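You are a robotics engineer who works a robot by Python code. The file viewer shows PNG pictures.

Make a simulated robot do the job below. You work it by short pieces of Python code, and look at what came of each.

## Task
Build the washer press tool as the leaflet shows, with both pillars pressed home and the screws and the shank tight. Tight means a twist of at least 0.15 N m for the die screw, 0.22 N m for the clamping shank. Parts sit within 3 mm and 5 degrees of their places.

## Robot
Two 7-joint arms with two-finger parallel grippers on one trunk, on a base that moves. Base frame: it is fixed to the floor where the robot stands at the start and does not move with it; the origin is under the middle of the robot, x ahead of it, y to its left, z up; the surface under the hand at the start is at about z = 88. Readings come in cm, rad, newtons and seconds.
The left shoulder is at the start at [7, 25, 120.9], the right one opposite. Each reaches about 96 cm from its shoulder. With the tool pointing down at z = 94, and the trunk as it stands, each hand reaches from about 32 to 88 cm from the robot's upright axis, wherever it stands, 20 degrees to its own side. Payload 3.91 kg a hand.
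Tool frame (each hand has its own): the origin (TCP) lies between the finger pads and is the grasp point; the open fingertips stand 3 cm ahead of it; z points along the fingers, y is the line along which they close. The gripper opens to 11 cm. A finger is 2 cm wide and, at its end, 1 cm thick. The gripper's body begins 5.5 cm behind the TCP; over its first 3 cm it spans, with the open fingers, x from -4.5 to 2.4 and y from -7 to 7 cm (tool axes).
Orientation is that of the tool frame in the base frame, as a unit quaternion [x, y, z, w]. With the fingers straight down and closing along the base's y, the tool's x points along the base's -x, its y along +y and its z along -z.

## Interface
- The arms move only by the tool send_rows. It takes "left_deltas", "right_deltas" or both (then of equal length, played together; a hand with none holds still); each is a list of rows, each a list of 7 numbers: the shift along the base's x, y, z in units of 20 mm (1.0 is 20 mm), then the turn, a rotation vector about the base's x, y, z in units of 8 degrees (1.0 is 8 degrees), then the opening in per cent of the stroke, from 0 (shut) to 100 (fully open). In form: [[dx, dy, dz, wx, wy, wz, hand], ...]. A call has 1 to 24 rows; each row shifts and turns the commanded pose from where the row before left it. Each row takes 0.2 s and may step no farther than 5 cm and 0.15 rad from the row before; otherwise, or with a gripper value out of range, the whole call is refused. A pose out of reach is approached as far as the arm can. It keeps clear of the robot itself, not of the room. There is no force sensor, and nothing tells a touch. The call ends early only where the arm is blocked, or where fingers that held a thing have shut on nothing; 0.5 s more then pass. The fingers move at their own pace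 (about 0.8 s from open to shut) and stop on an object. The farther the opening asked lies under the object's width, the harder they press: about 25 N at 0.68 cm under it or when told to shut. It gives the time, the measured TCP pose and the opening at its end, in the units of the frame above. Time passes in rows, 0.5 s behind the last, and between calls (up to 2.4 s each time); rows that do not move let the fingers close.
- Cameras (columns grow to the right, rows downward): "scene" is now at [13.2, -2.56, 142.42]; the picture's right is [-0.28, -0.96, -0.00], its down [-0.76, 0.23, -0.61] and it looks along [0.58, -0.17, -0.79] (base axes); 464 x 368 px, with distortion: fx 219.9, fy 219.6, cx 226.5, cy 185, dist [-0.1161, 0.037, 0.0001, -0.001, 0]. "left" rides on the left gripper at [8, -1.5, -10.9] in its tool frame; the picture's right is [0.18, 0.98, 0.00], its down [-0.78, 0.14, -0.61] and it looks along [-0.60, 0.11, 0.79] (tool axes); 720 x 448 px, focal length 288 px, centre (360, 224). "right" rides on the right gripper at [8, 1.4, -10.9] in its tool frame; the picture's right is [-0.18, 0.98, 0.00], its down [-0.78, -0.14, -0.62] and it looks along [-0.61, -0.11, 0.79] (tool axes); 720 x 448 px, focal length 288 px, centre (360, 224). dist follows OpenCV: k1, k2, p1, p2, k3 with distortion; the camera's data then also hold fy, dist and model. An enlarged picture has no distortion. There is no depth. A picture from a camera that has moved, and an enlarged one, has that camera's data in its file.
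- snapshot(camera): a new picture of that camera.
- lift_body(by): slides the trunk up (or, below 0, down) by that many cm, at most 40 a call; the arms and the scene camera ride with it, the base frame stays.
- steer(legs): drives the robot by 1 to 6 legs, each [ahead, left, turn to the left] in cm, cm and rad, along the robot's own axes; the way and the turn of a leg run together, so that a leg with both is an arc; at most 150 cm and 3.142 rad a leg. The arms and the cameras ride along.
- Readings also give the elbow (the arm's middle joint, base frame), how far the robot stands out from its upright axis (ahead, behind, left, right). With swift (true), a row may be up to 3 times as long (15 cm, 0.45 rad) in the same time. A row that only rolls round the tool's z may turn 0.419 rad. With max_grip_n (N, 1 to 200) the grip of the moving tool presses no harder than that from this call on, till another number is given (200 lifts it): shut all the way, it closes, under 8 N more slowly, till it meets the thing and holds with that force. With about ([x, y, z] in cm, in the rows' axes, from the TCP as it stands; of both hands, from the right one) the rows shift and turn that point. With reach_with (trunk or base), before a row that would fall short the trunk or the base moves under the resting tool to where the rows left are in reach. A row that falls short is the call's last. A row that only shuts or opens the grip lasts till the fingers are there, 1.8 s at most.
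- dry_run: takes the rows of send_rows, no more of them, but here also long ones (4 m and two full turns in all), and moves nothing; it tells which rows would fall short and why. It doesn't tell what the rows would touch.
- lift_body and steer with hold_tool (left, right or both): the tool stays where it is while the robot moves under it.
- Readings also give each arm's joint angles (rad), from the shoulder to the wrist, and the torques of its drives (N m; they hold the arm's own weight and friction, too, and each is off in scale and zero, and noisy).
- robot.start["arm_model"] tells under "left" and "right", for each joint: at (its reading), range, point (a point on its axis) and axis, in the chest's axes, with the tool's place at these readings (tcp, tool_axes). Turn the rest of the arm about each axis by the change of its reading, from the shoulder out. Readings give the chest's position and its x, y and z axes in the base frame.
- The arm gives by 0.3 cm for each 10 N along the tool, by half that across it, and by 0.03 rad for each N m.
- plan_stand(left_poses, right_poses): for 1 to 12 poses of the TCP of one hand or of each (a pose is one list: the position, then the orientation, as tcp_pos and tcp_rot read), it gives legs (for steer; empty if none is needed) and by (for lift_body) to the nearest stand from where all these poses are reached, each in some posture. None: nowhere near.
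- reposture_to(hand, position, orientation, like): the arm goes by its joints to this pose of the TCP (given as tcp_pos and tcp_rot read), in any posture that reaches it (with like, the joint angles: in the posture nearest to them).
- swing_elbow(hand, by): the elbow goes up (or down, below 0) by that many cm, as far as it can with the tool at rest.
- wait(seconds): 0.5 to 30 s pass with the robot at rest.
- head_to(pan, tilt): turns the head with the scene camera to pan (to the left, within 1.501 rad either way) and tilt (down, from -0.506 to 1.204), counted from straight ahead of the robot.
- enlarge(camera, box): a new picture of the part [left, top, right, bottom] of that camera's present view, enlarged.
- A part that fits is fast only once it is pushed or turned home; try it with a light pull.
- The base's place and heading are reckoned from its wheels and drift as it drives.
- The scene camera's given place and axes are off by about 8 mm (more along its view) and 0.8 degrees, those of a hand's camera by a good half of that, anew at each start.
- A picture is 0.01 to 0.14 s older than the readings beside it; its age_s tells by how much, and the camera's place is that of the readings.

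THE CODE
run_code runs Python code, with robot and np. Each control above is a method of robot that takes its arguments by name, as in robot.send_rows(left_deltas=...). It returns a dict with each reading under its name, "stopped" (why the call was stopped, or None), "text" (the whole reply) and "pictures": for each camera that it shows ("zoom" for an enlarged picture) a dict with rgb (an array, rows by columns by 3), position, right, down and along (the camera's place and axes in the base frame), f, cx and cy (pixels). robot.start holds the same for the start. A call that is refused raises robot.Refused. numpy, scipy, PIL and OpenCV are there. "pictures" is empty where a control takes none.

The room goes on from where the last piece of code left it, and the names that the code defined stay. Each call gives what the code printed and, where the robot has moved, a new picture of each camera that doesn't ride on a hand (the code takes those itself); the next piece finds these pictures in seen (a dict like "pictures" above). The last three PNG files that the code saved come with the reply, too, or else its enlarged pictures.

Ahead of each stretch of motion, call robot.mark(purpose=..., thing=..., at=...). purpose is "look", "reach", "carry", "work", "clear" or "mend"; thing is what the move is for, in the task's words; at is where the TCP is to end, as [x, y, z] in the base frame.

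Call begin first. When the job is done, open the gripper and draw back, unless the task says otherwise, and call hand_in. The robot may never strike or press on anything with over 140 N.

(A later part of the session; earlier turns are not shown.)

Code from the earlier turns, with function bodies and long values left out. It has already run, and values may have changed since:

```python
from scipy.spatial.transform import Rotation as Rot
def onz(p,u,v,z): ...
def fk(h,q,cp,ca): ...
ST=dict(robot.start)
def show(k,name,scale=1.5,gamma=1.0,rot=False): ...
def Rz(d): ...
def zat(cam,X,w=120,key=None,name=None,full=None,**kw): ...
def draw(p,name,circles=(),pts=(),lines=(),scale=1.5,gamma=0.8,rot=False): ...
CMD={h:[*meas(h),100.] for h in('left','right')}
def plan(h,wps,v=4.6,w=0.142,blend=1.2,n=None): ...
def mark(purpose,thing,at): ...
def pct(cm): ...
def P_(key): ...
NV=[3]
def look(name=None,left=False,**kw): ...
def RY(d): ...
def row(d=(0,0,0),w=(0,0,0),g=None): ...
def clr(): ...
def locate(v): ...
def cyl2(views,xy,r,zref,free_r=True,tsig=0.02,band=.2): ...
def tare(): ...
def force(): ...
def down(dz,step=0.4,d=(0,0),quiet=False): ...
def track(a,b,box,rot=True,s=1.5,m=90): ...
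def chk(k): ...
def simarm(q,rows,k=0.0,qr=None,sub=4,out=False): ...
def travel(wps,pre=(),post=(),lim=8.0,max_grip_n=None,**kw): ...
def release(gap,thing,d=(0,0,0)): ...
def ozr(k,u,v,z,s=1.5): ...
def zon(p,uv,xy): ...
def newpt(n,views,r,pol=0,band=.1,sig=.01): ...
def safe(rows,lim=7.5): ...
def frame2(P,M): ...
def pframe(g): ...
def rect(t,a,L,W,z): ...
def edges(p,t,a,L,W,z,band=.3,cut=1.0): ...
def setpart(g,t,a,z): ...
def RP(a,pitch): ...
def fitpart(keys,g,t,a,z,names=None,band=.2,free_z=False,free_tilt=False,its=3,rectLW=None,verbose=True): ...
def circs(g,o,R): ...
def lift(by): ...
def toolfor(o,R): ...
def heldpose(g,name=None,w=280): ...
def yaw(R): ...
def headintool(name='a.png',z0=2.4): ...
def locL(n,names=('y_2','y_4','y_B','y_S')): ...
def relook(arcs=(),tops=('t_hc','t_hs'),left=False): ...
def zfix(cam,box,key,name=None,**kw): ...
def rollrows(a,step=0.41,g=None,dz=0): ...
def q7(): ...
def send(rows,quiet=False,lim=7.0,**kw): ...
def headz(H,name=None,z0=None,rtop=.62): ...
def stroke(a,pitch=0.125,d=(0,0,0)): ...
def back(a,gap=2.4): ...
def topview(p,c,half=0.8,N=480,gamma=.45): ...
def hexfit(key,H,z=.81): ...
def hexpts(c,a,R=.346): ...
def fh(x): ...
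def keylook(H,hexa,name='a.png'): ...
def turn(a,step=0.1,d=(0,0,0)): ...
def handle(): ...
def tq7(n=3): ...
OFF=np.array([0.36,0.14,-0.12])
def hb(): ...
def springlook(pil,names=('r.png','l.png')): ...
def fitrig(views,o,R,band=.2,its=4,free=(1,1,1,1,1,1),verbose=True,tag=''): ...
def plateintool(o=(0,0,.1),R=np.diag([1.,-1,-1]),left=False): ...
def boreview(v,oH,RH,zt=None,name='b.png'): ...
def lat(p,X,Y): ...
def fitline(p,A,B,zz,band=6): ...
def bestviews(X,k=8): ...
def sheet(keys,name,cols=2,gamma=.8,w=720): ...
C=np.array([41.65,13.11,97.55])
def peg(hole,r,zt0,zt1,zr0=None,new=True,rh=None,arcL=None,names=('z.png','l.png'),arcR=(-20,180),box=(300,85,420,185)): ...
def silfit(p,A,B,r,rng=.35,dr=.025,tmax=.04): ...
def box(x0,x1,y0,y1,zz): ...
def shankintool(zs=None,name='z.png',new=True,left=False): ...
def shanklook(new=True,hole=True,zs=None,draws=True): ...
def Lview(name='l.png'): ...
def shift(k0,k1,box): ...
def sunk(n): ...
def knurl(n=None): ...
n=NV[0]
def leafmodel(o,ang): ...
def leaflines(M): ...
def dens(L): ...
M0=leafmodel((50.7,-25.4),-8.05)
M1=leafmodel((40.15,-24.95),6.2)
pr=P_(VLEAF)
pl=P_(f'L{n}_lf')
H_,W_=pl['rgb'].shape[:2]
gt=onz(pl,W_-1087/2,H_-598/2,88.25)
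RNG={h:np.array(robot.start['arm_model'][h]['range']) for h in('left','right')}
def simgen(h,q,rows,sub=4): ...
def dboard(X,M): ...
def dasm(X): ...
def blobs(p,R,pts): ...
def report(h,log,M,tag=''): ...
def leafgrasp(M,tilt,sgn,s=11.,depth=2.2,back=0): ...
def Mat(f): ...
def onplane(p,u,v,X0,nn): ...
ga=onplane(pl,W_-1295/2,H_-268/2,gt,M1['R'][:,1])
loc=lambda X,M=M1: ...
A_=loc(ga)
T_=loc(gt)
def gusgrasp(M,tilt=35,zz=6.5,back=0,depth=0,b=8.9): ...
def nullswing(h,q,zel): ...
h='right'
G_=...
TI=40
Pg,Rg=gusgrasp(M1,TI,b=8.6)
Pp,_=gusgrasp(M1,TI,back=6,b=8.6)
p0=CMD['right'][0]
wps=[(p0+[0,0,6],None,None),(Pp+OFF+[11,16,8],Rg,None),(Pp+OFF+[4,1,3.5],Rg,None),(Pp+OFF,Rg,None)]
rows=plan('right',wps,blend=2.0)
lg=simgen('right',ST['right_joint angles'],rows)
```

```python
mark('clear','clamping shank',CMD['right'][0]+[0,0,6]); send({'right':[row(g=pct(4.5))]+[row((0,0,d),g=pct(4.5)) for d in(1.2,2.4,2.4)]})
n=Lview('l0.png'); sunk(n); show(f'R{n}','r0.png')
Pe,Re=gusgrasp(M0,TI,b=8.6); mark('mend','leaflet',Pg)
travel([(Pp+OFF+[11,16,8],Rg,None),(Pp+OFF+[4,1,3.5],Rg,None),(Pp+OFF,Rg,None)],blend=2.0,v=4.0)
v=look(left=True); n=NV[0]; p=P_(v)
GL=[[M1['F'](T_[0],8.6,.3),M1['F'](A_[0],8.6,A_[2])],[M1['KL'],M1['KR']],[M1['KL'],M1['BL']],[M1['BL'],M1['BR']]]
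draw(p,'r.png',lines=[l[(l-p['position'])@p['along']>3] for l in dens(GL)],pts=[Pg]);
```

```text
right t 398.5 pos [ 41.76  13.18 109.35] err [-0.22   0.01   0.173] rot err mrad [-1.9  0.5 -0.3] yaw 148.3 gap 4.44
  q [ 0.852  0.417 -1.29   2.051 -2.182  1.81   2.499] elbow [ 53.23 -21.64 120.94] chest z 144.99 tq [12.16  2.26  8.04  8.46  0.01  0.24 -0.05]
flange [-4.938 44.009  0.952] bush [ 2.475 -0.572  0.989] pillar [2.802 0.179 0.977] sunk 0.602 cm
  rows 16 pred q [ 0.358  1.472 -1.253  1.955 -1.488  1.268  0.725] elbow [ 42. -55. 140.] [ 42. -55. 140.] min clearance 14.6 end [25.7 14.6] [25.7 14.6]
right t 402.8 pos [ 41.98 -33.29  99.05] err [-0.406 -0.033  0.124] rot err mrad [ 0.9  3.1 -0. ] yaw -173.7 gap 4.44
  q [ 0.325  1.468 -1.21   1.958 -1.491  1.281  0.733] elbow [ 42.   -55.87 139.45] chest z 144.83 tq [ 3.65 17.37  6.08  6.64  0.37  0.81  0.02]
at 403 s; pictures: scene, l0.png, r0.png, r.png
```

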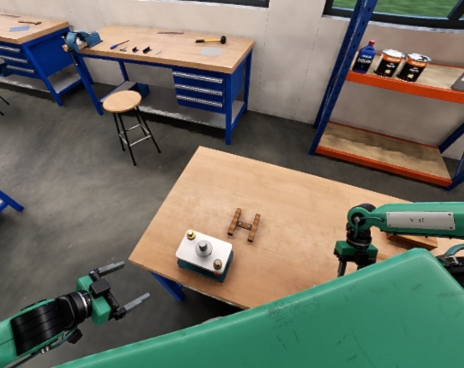

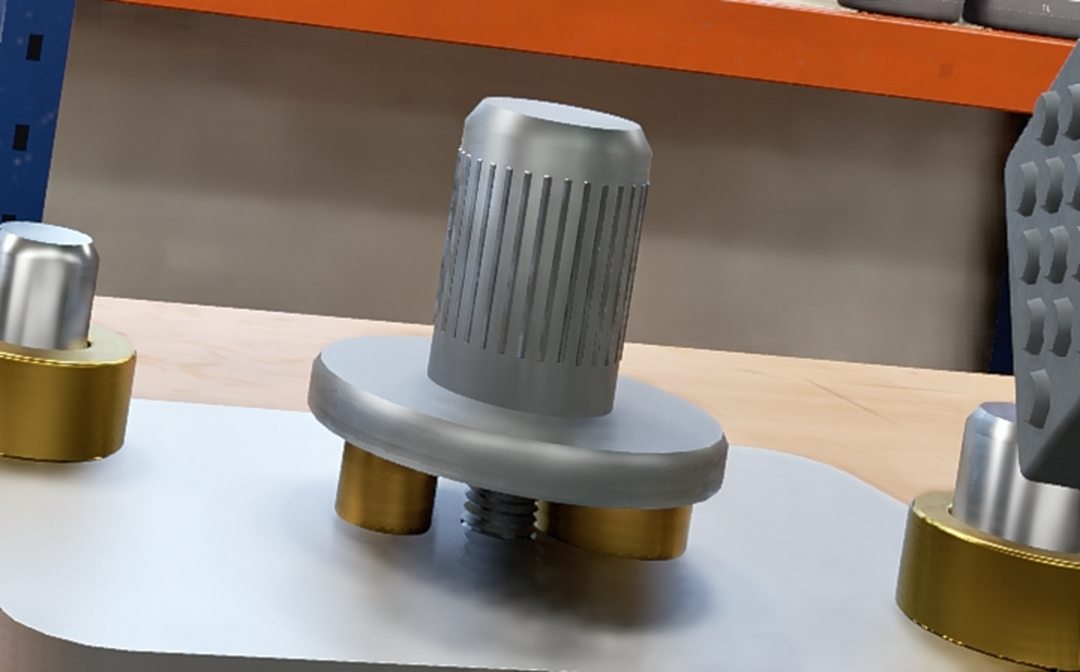

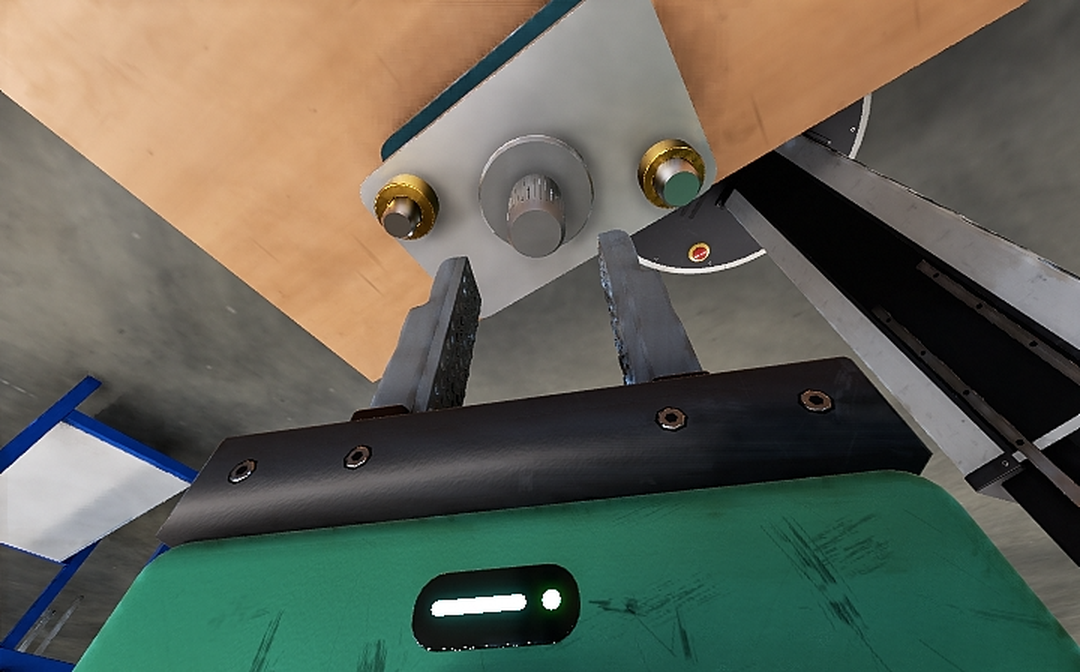

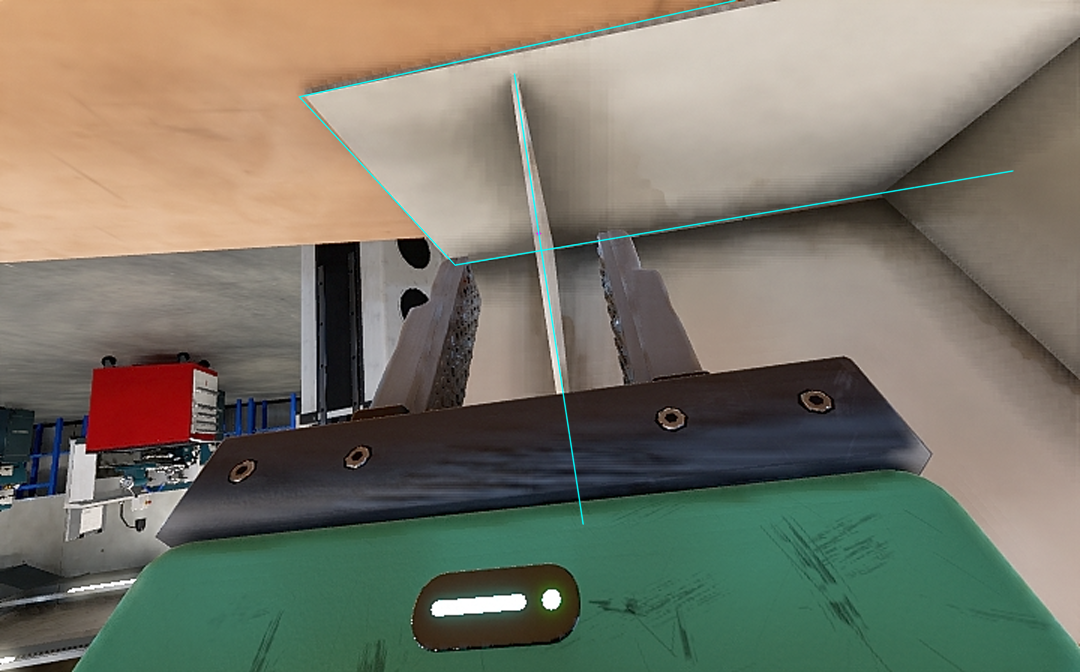

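```python
tare(); d=Pg-Pp
send({'right':[row(d*k) for k in(.12,.24,.28,.24,.12)]}); force()
send({'right':[row(g=0)]}); force(); print('gap',ST['right_finger_gap'])
v=look('r.png',left=True); n=NV[0]; zfix('left',[0,0,150,250],f'L{n}_lf'); draw(P_(f'L{n}_lf'),'l.png',lines=dens(leaflines(M1)),rot=True,scale=1.5);
```

```text
right t 404.3 pos [ 38.27 -33.68  94.48] err [-0.281 -0.007  0.15 ] rot err mrad [-1.   2.9  0.7] yaw -173.8 gap 4.44
  q [ 0.248  1.41  -1.264  1.93  -1.571  1.169  0.752] elbow [ 41.75 -55.42 137.21] chest z 144.83 tq [ 2.2  17.83  4.76  7.    0.41  0.63 -0.08]
  force on tool N [2.2 0.6 1.5] dtq7 -0.10
right t 404.8 pos [ 38.26 -33.7   94.44] err [-0.291 -0.027  0.11 ] rot err mrad [-1.   2.9  0.7] yaw -173.8 gap 0.27
  q [ 0.248  1.41  -1.265  1.929 -1.571  1.169  0.752] elbow [ 41.75 -55.42 137.21] chest z 144.82 tq [ 2.43 18.34  5.25  7.24  0.71  0.81 -0.02]
  force on tool N [ 1.8  0.6 -1.1] dtq7 -0.04
gap 0.27
at 405 s; pictures: scene, r.png, l.png
```

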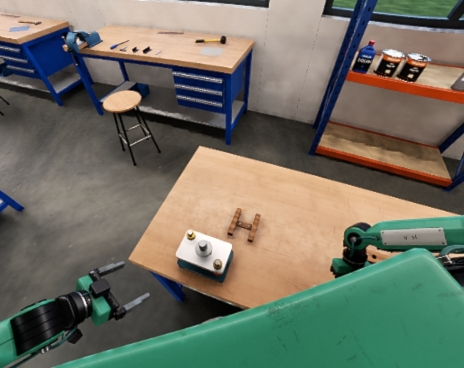

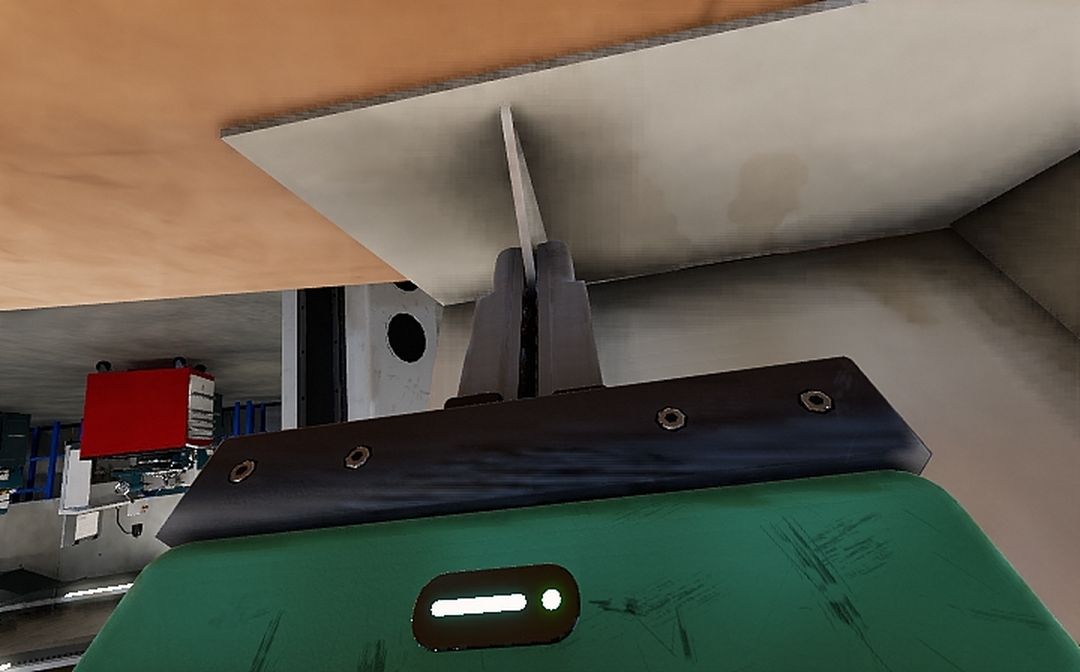

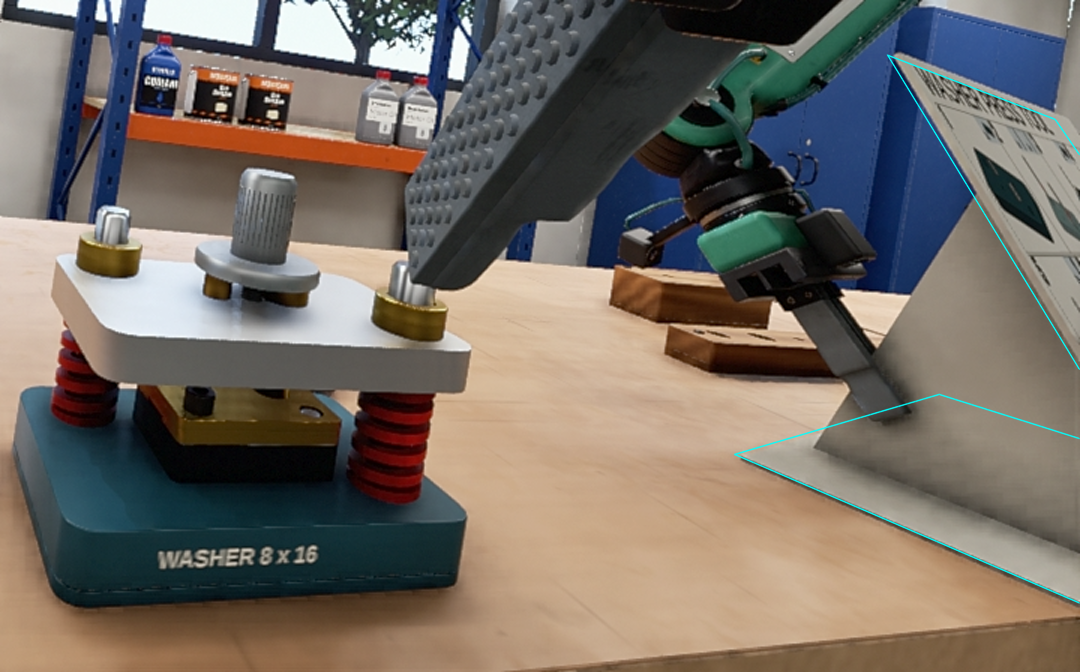

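```python
mark('mend','leaflet',Pe)
def dragrows(fs):
    G_=[gusgrasp(Mat(f),TI,b=8.6) for f in fs]
    return [row(b[0]-a[0],Rot.from_matrix(b[1]@a[1].T).as_rotvec(),0) for a,b in zip(G_[:-1],G_[1:])]
tare(); send({'right':dragrows([0,.03,.09,.17,.25,.31,.35])}); force()
v=look('r.png',left=True); n=NV[0]; zfix('left',[0,0,150,250],f'L{n}_lf'); draw(P_(f'L{n}_lf'),'l.png',lines=dens(leaflines(Mat(.35))),rot=True,scale=1.5);
```

```text
right t 406.3 pos [ 41.17 -33.32  94.51] err [-0.32   0.008  0.18 ] rot err mrad [ 1.2  4.2 -0.3] yaw -178.7 gap 0.27
  q [ 0.271  1.398 -1.232  1.861 -1.485  1.187  0.742] elbow [ 42.04 -55.33 136.89] chest z 144.83 tq [ 3.52 17.75  5.61  6.33  0.59  0.9  -0.02]
  force on tool N [-1.4  0.1  0.9] dtq7 0.00
at 406 s; pictures: scene, r.png, l.png
```

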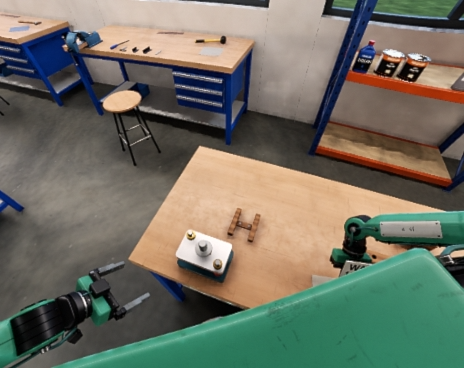

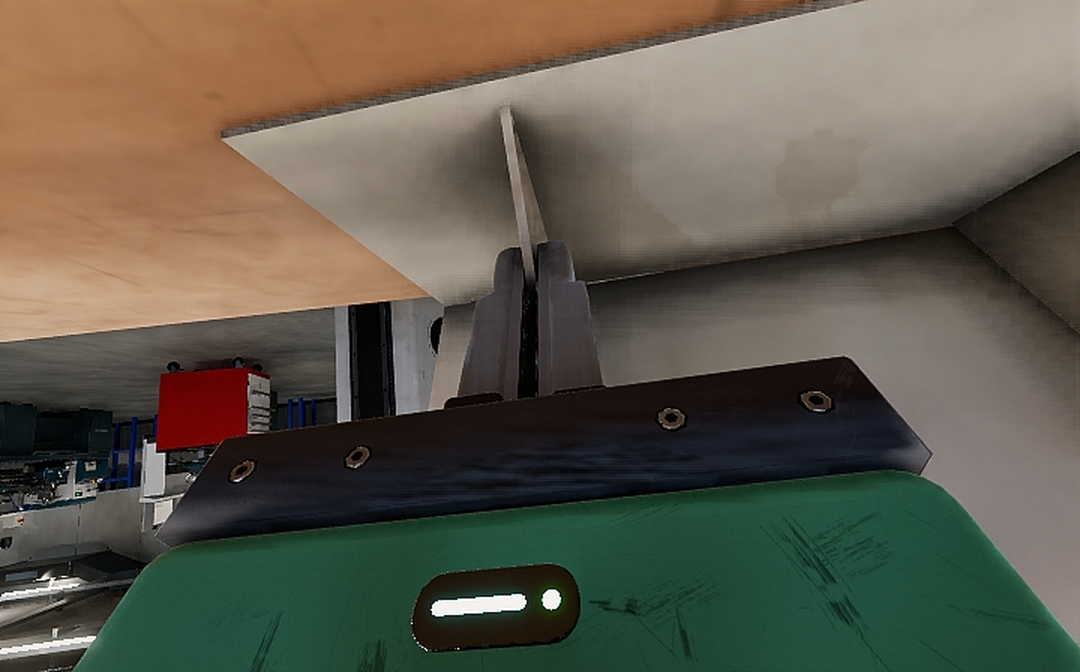

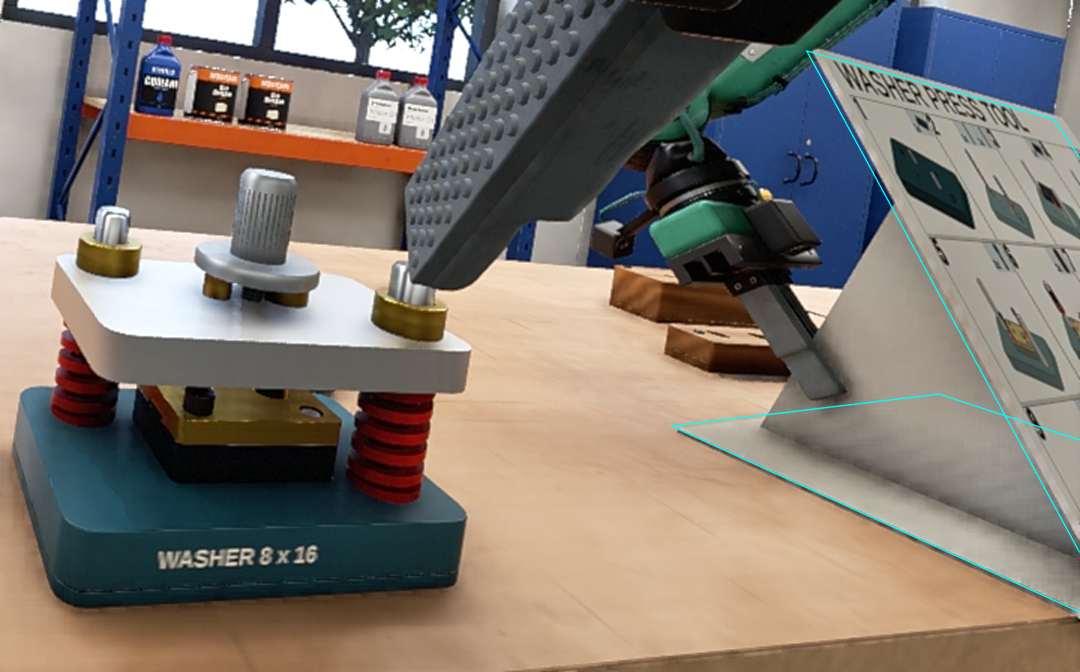

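```python
send({'right':dragrows([.35,.39,.47,.58,.70,.82,.92,.98,1.01])}); force()
LT=[M0['TL'],M0['TR']]
v=look('r.png',left=True); n=NV[0]; zfix('left',[0,0,150,250],f'L{n}_lf'); draw(P_(f'L{n}_lf'),'l.png',lines=dens(leaflines(M0)),rot=True,scale=1.5)
p0,R0_=CMD['right'][0],CMD['right'][1]
wps=[(p0-5*R0_[:,2]+[.8,0,-.3],None,None),(np.array([60,-27,109.]),None,100)]
rows=plan('right',wps,blend=2.0,v=3.5); lg=simgen('right',ST['right_joint angles'],rows)
for l in lg:
    X,r=blobs(*l[1:]); d=dboard(X,M0)-r; print(l[1].round(0),'elbow',l[3][3].round(0),'upper %.1f fore %.1f wrist %.1f hand %.1f'%(d[:12].min(),d[12:24].min(),d[24:28].min(),d[28:].min()),l[0].round(2))
```

```text
right t 408.2 pos [ 46.62 -33.41  94.45] err [-0.444 -0.034  0.12 ] rot err mrad [-0.5  3.7  0.6] yaw 171.8 gap 0.27
  q [ 0.305  1.381 -1.18   1.712 -1.339  1.222  0.717] elbow [ 42.69 -54.76 136.35] chest z 144.83 tq [ 4.64 18.57  6.8   5.23  0.7   1.01 -0.1 ]
  force on tool N [-3.9  1.  -1.2] dtq7 -0.08
[ 47. -34.  95.] elbow [ 42. -55. 137.] upper 17.3 fore 5.7 wrist 8.3 hand 7.7 [ 0.32  1.39 -1.17  1.71 -1.33  1.25  0.71]
[ 49. -34.  97.] elbow [ 43. -55. 137.] upper 17.9 fore 7.4 wrist 9.1 hand 8.5 [ 0.35  1.4  -1.15  1.7  -1.31  1.3   0.7 ]
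[ 51. -33.  99.] elbow [ 43. -55. 138.] upper 18.3 fore 9.6 wrist 9.8 hand 9.1 [ 0.4   1.4  -1.12  1.69 -1.3   1.37  0.72]
[ 53. -32. 102.] elbow [ 43. -54. 138.] upper 18.3 fore 11.5 wrist 10.6 hand 9.4 [ 0.45  1.4  -1.09  1.69 -1.29  1.45  0.75]
[ 55. -30. 104.] elbow [ 44. -54. 137.] upper 18.1 fore 13.2 wrist 11.8 hand 10.0 [ 0.5   1.38 -1.06  1.69 -1.28  1.52  0.79]
[ 57. -29. 107.] elbow [ 45. -53. 137.] upper 17.7 fore 14.7 wrist 13.5 hand 11.4 [ 0.56  1.36 -1.03  1.68 -1.27  1.6   0.83]
[ 59. -28. 108.] elbow [ 45. -53. 137.] upper 17.4 fore 15.5 wrist 14.8 hand 12.7 [ 0.6   1.34 -1.01  1.66 -1.27  1.66  0.86]
[ 59. -27. 109.] elbow [ 46. -52. 136.] upper 17.2 fore 15.9 wrist 15.6 hand 13.4 [ 0.62  1.32 -1.    1.65 -1.27  1.68  0.87]
at 408 s; pictures: scene, r.png, l.png
```

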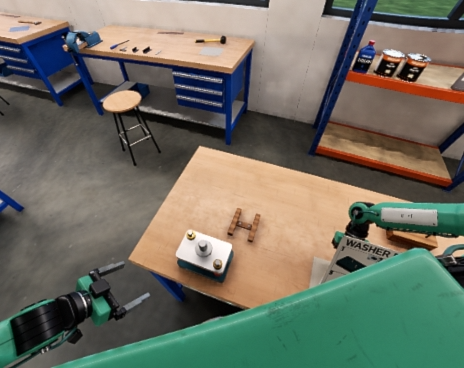

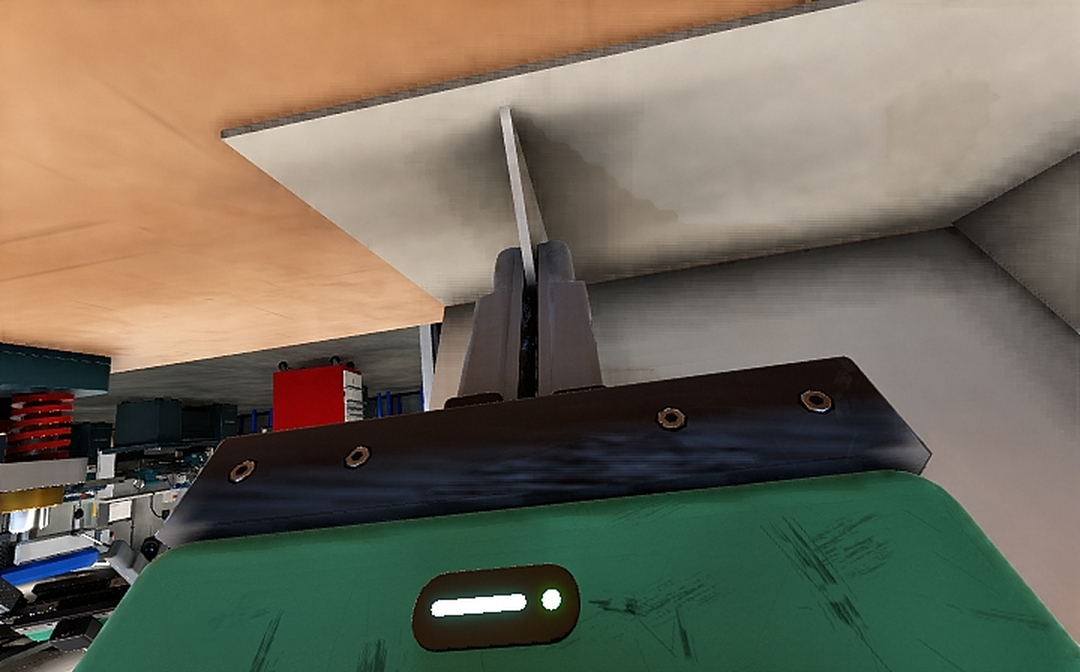

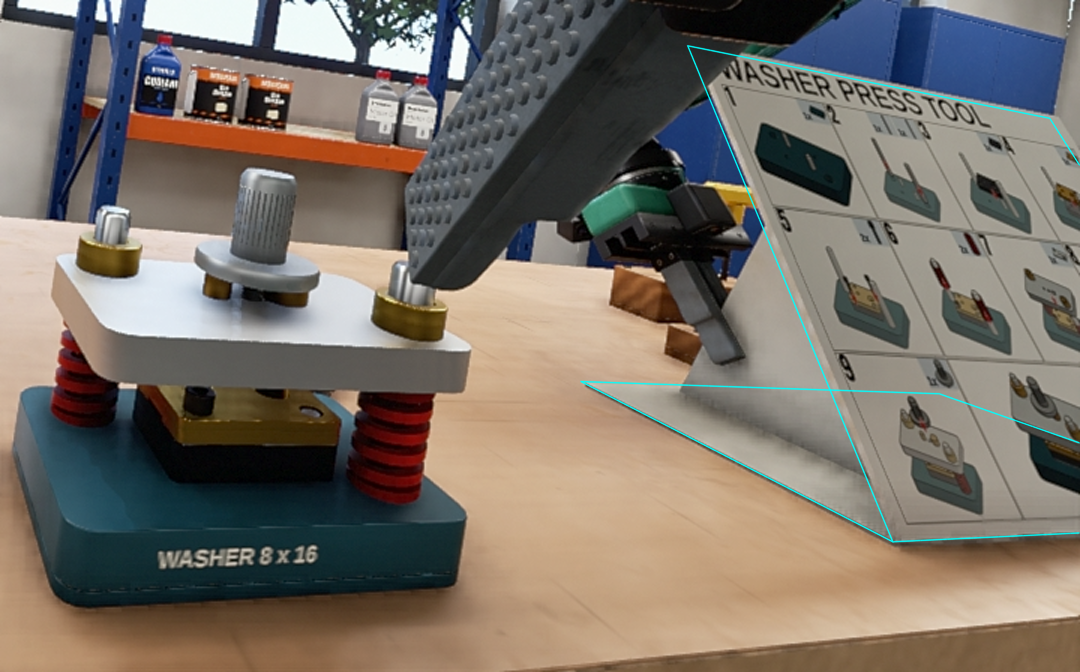

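```python
E=np.array([60,-27,111.]); mark('clear','leaflet',E); send({'right':[row(g=pct(4.5))]},quiet=True)
p0=CMD['right'][0]
travel([(p0-5*R0_[:,2]+[.8,0,-.3],None,None),(E+OFF,None,100)],blend=2.0,v=3.5)
v=look(left=True); n=NV[0]; zfix('left',[0,0,150,250],f'L{n}_lf'); draw(P_(f'L{n}_lf'),'l.png',lines=dens(leaflines(M0)),rot=True,scale=1.5)
zat('left',[*C[:2],96],w=215,key=f'L{n}_a',name='a.png',rot=True,gamma=.7)
zat('left',M0['F'](14,14,8),w=120,key=f'L{n}_b',name='b.png',rot=True,gamma=.6);
```

```text
rows 9 pred q [ 0.645  1.335 -0.98   1.668 -1.248  1.717  0.889] elbow [ 46. -52. 137.] [ 46. -52. 137.] min clearance 10.4 end [22.7 21.5] [22.6 21.4]
right t 411.3 pos [ 60.07 -26.86 111.06] err [-0.29  0.    0.18] rot err mrad [-1.3  1.9 -1.3] yaw 171.7 gap 11.0
  q [ 0.688  1.342 -1.031  1.676 -1.239  1.703  0.89 ] elbow [ 45.75 -52.47 137.17] chest z 144.85 tq [ 8.32 14.84  9.18  4.62  0.7   0.73  0.03]
at 411 s; pictures: scene, l.png, a.png, b.png
```

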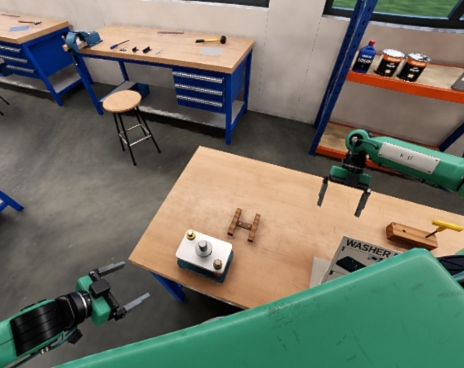

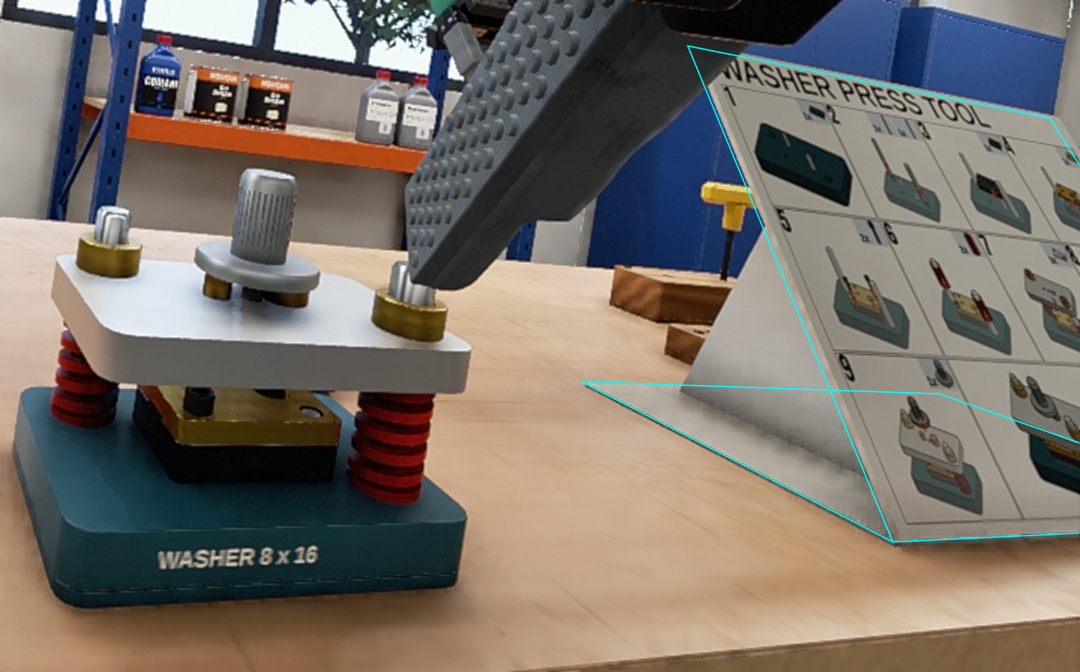

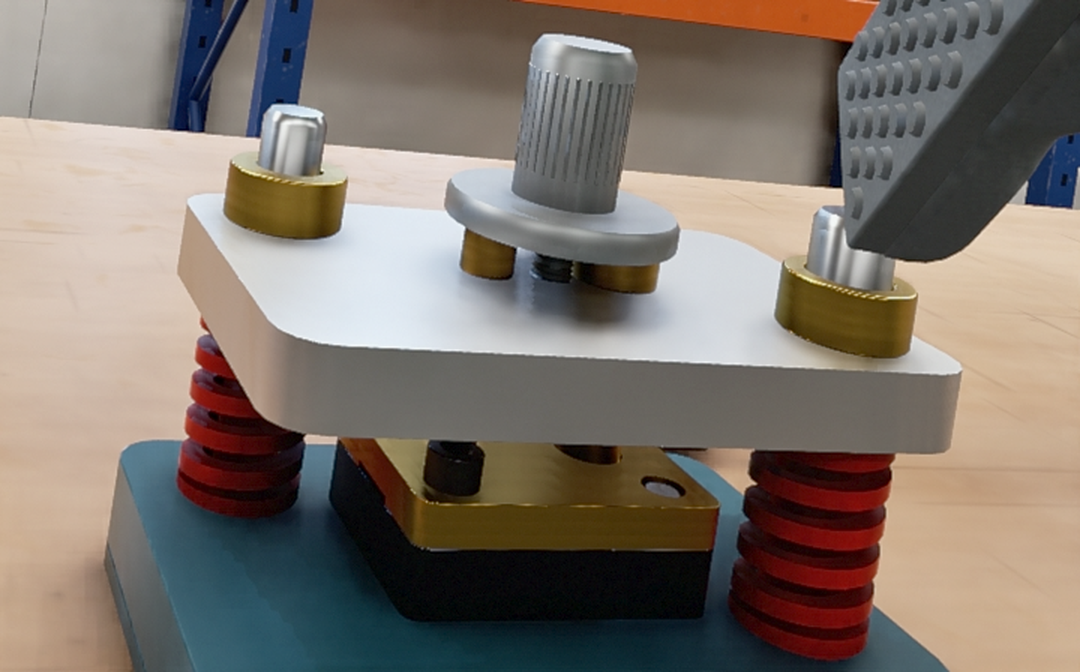

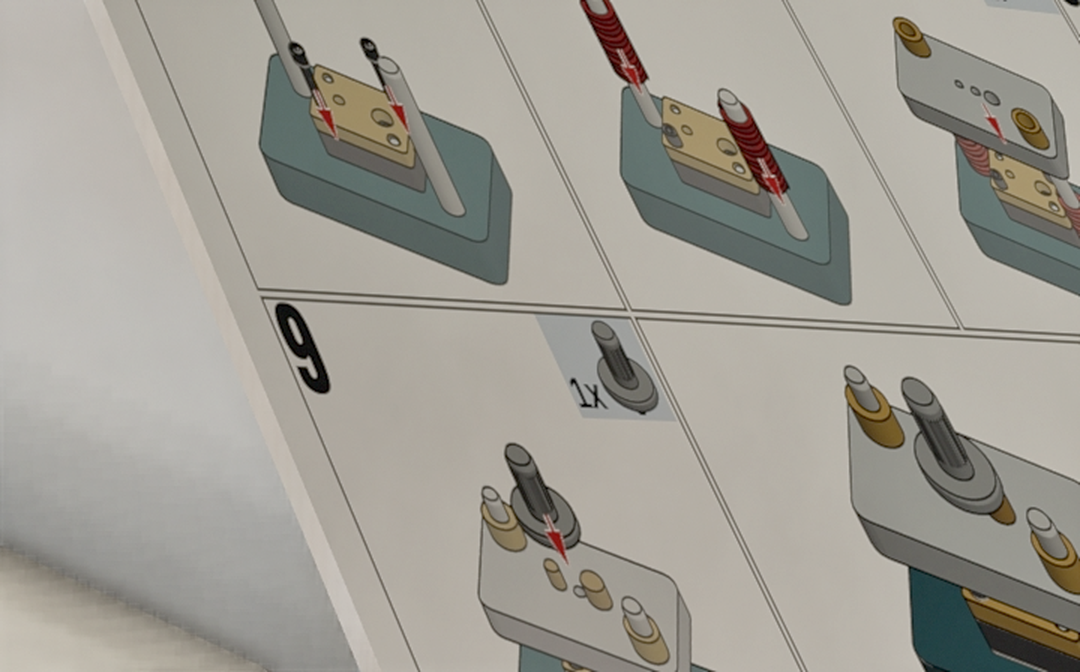

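Request:
hand_in()

```text
Handed in.
```

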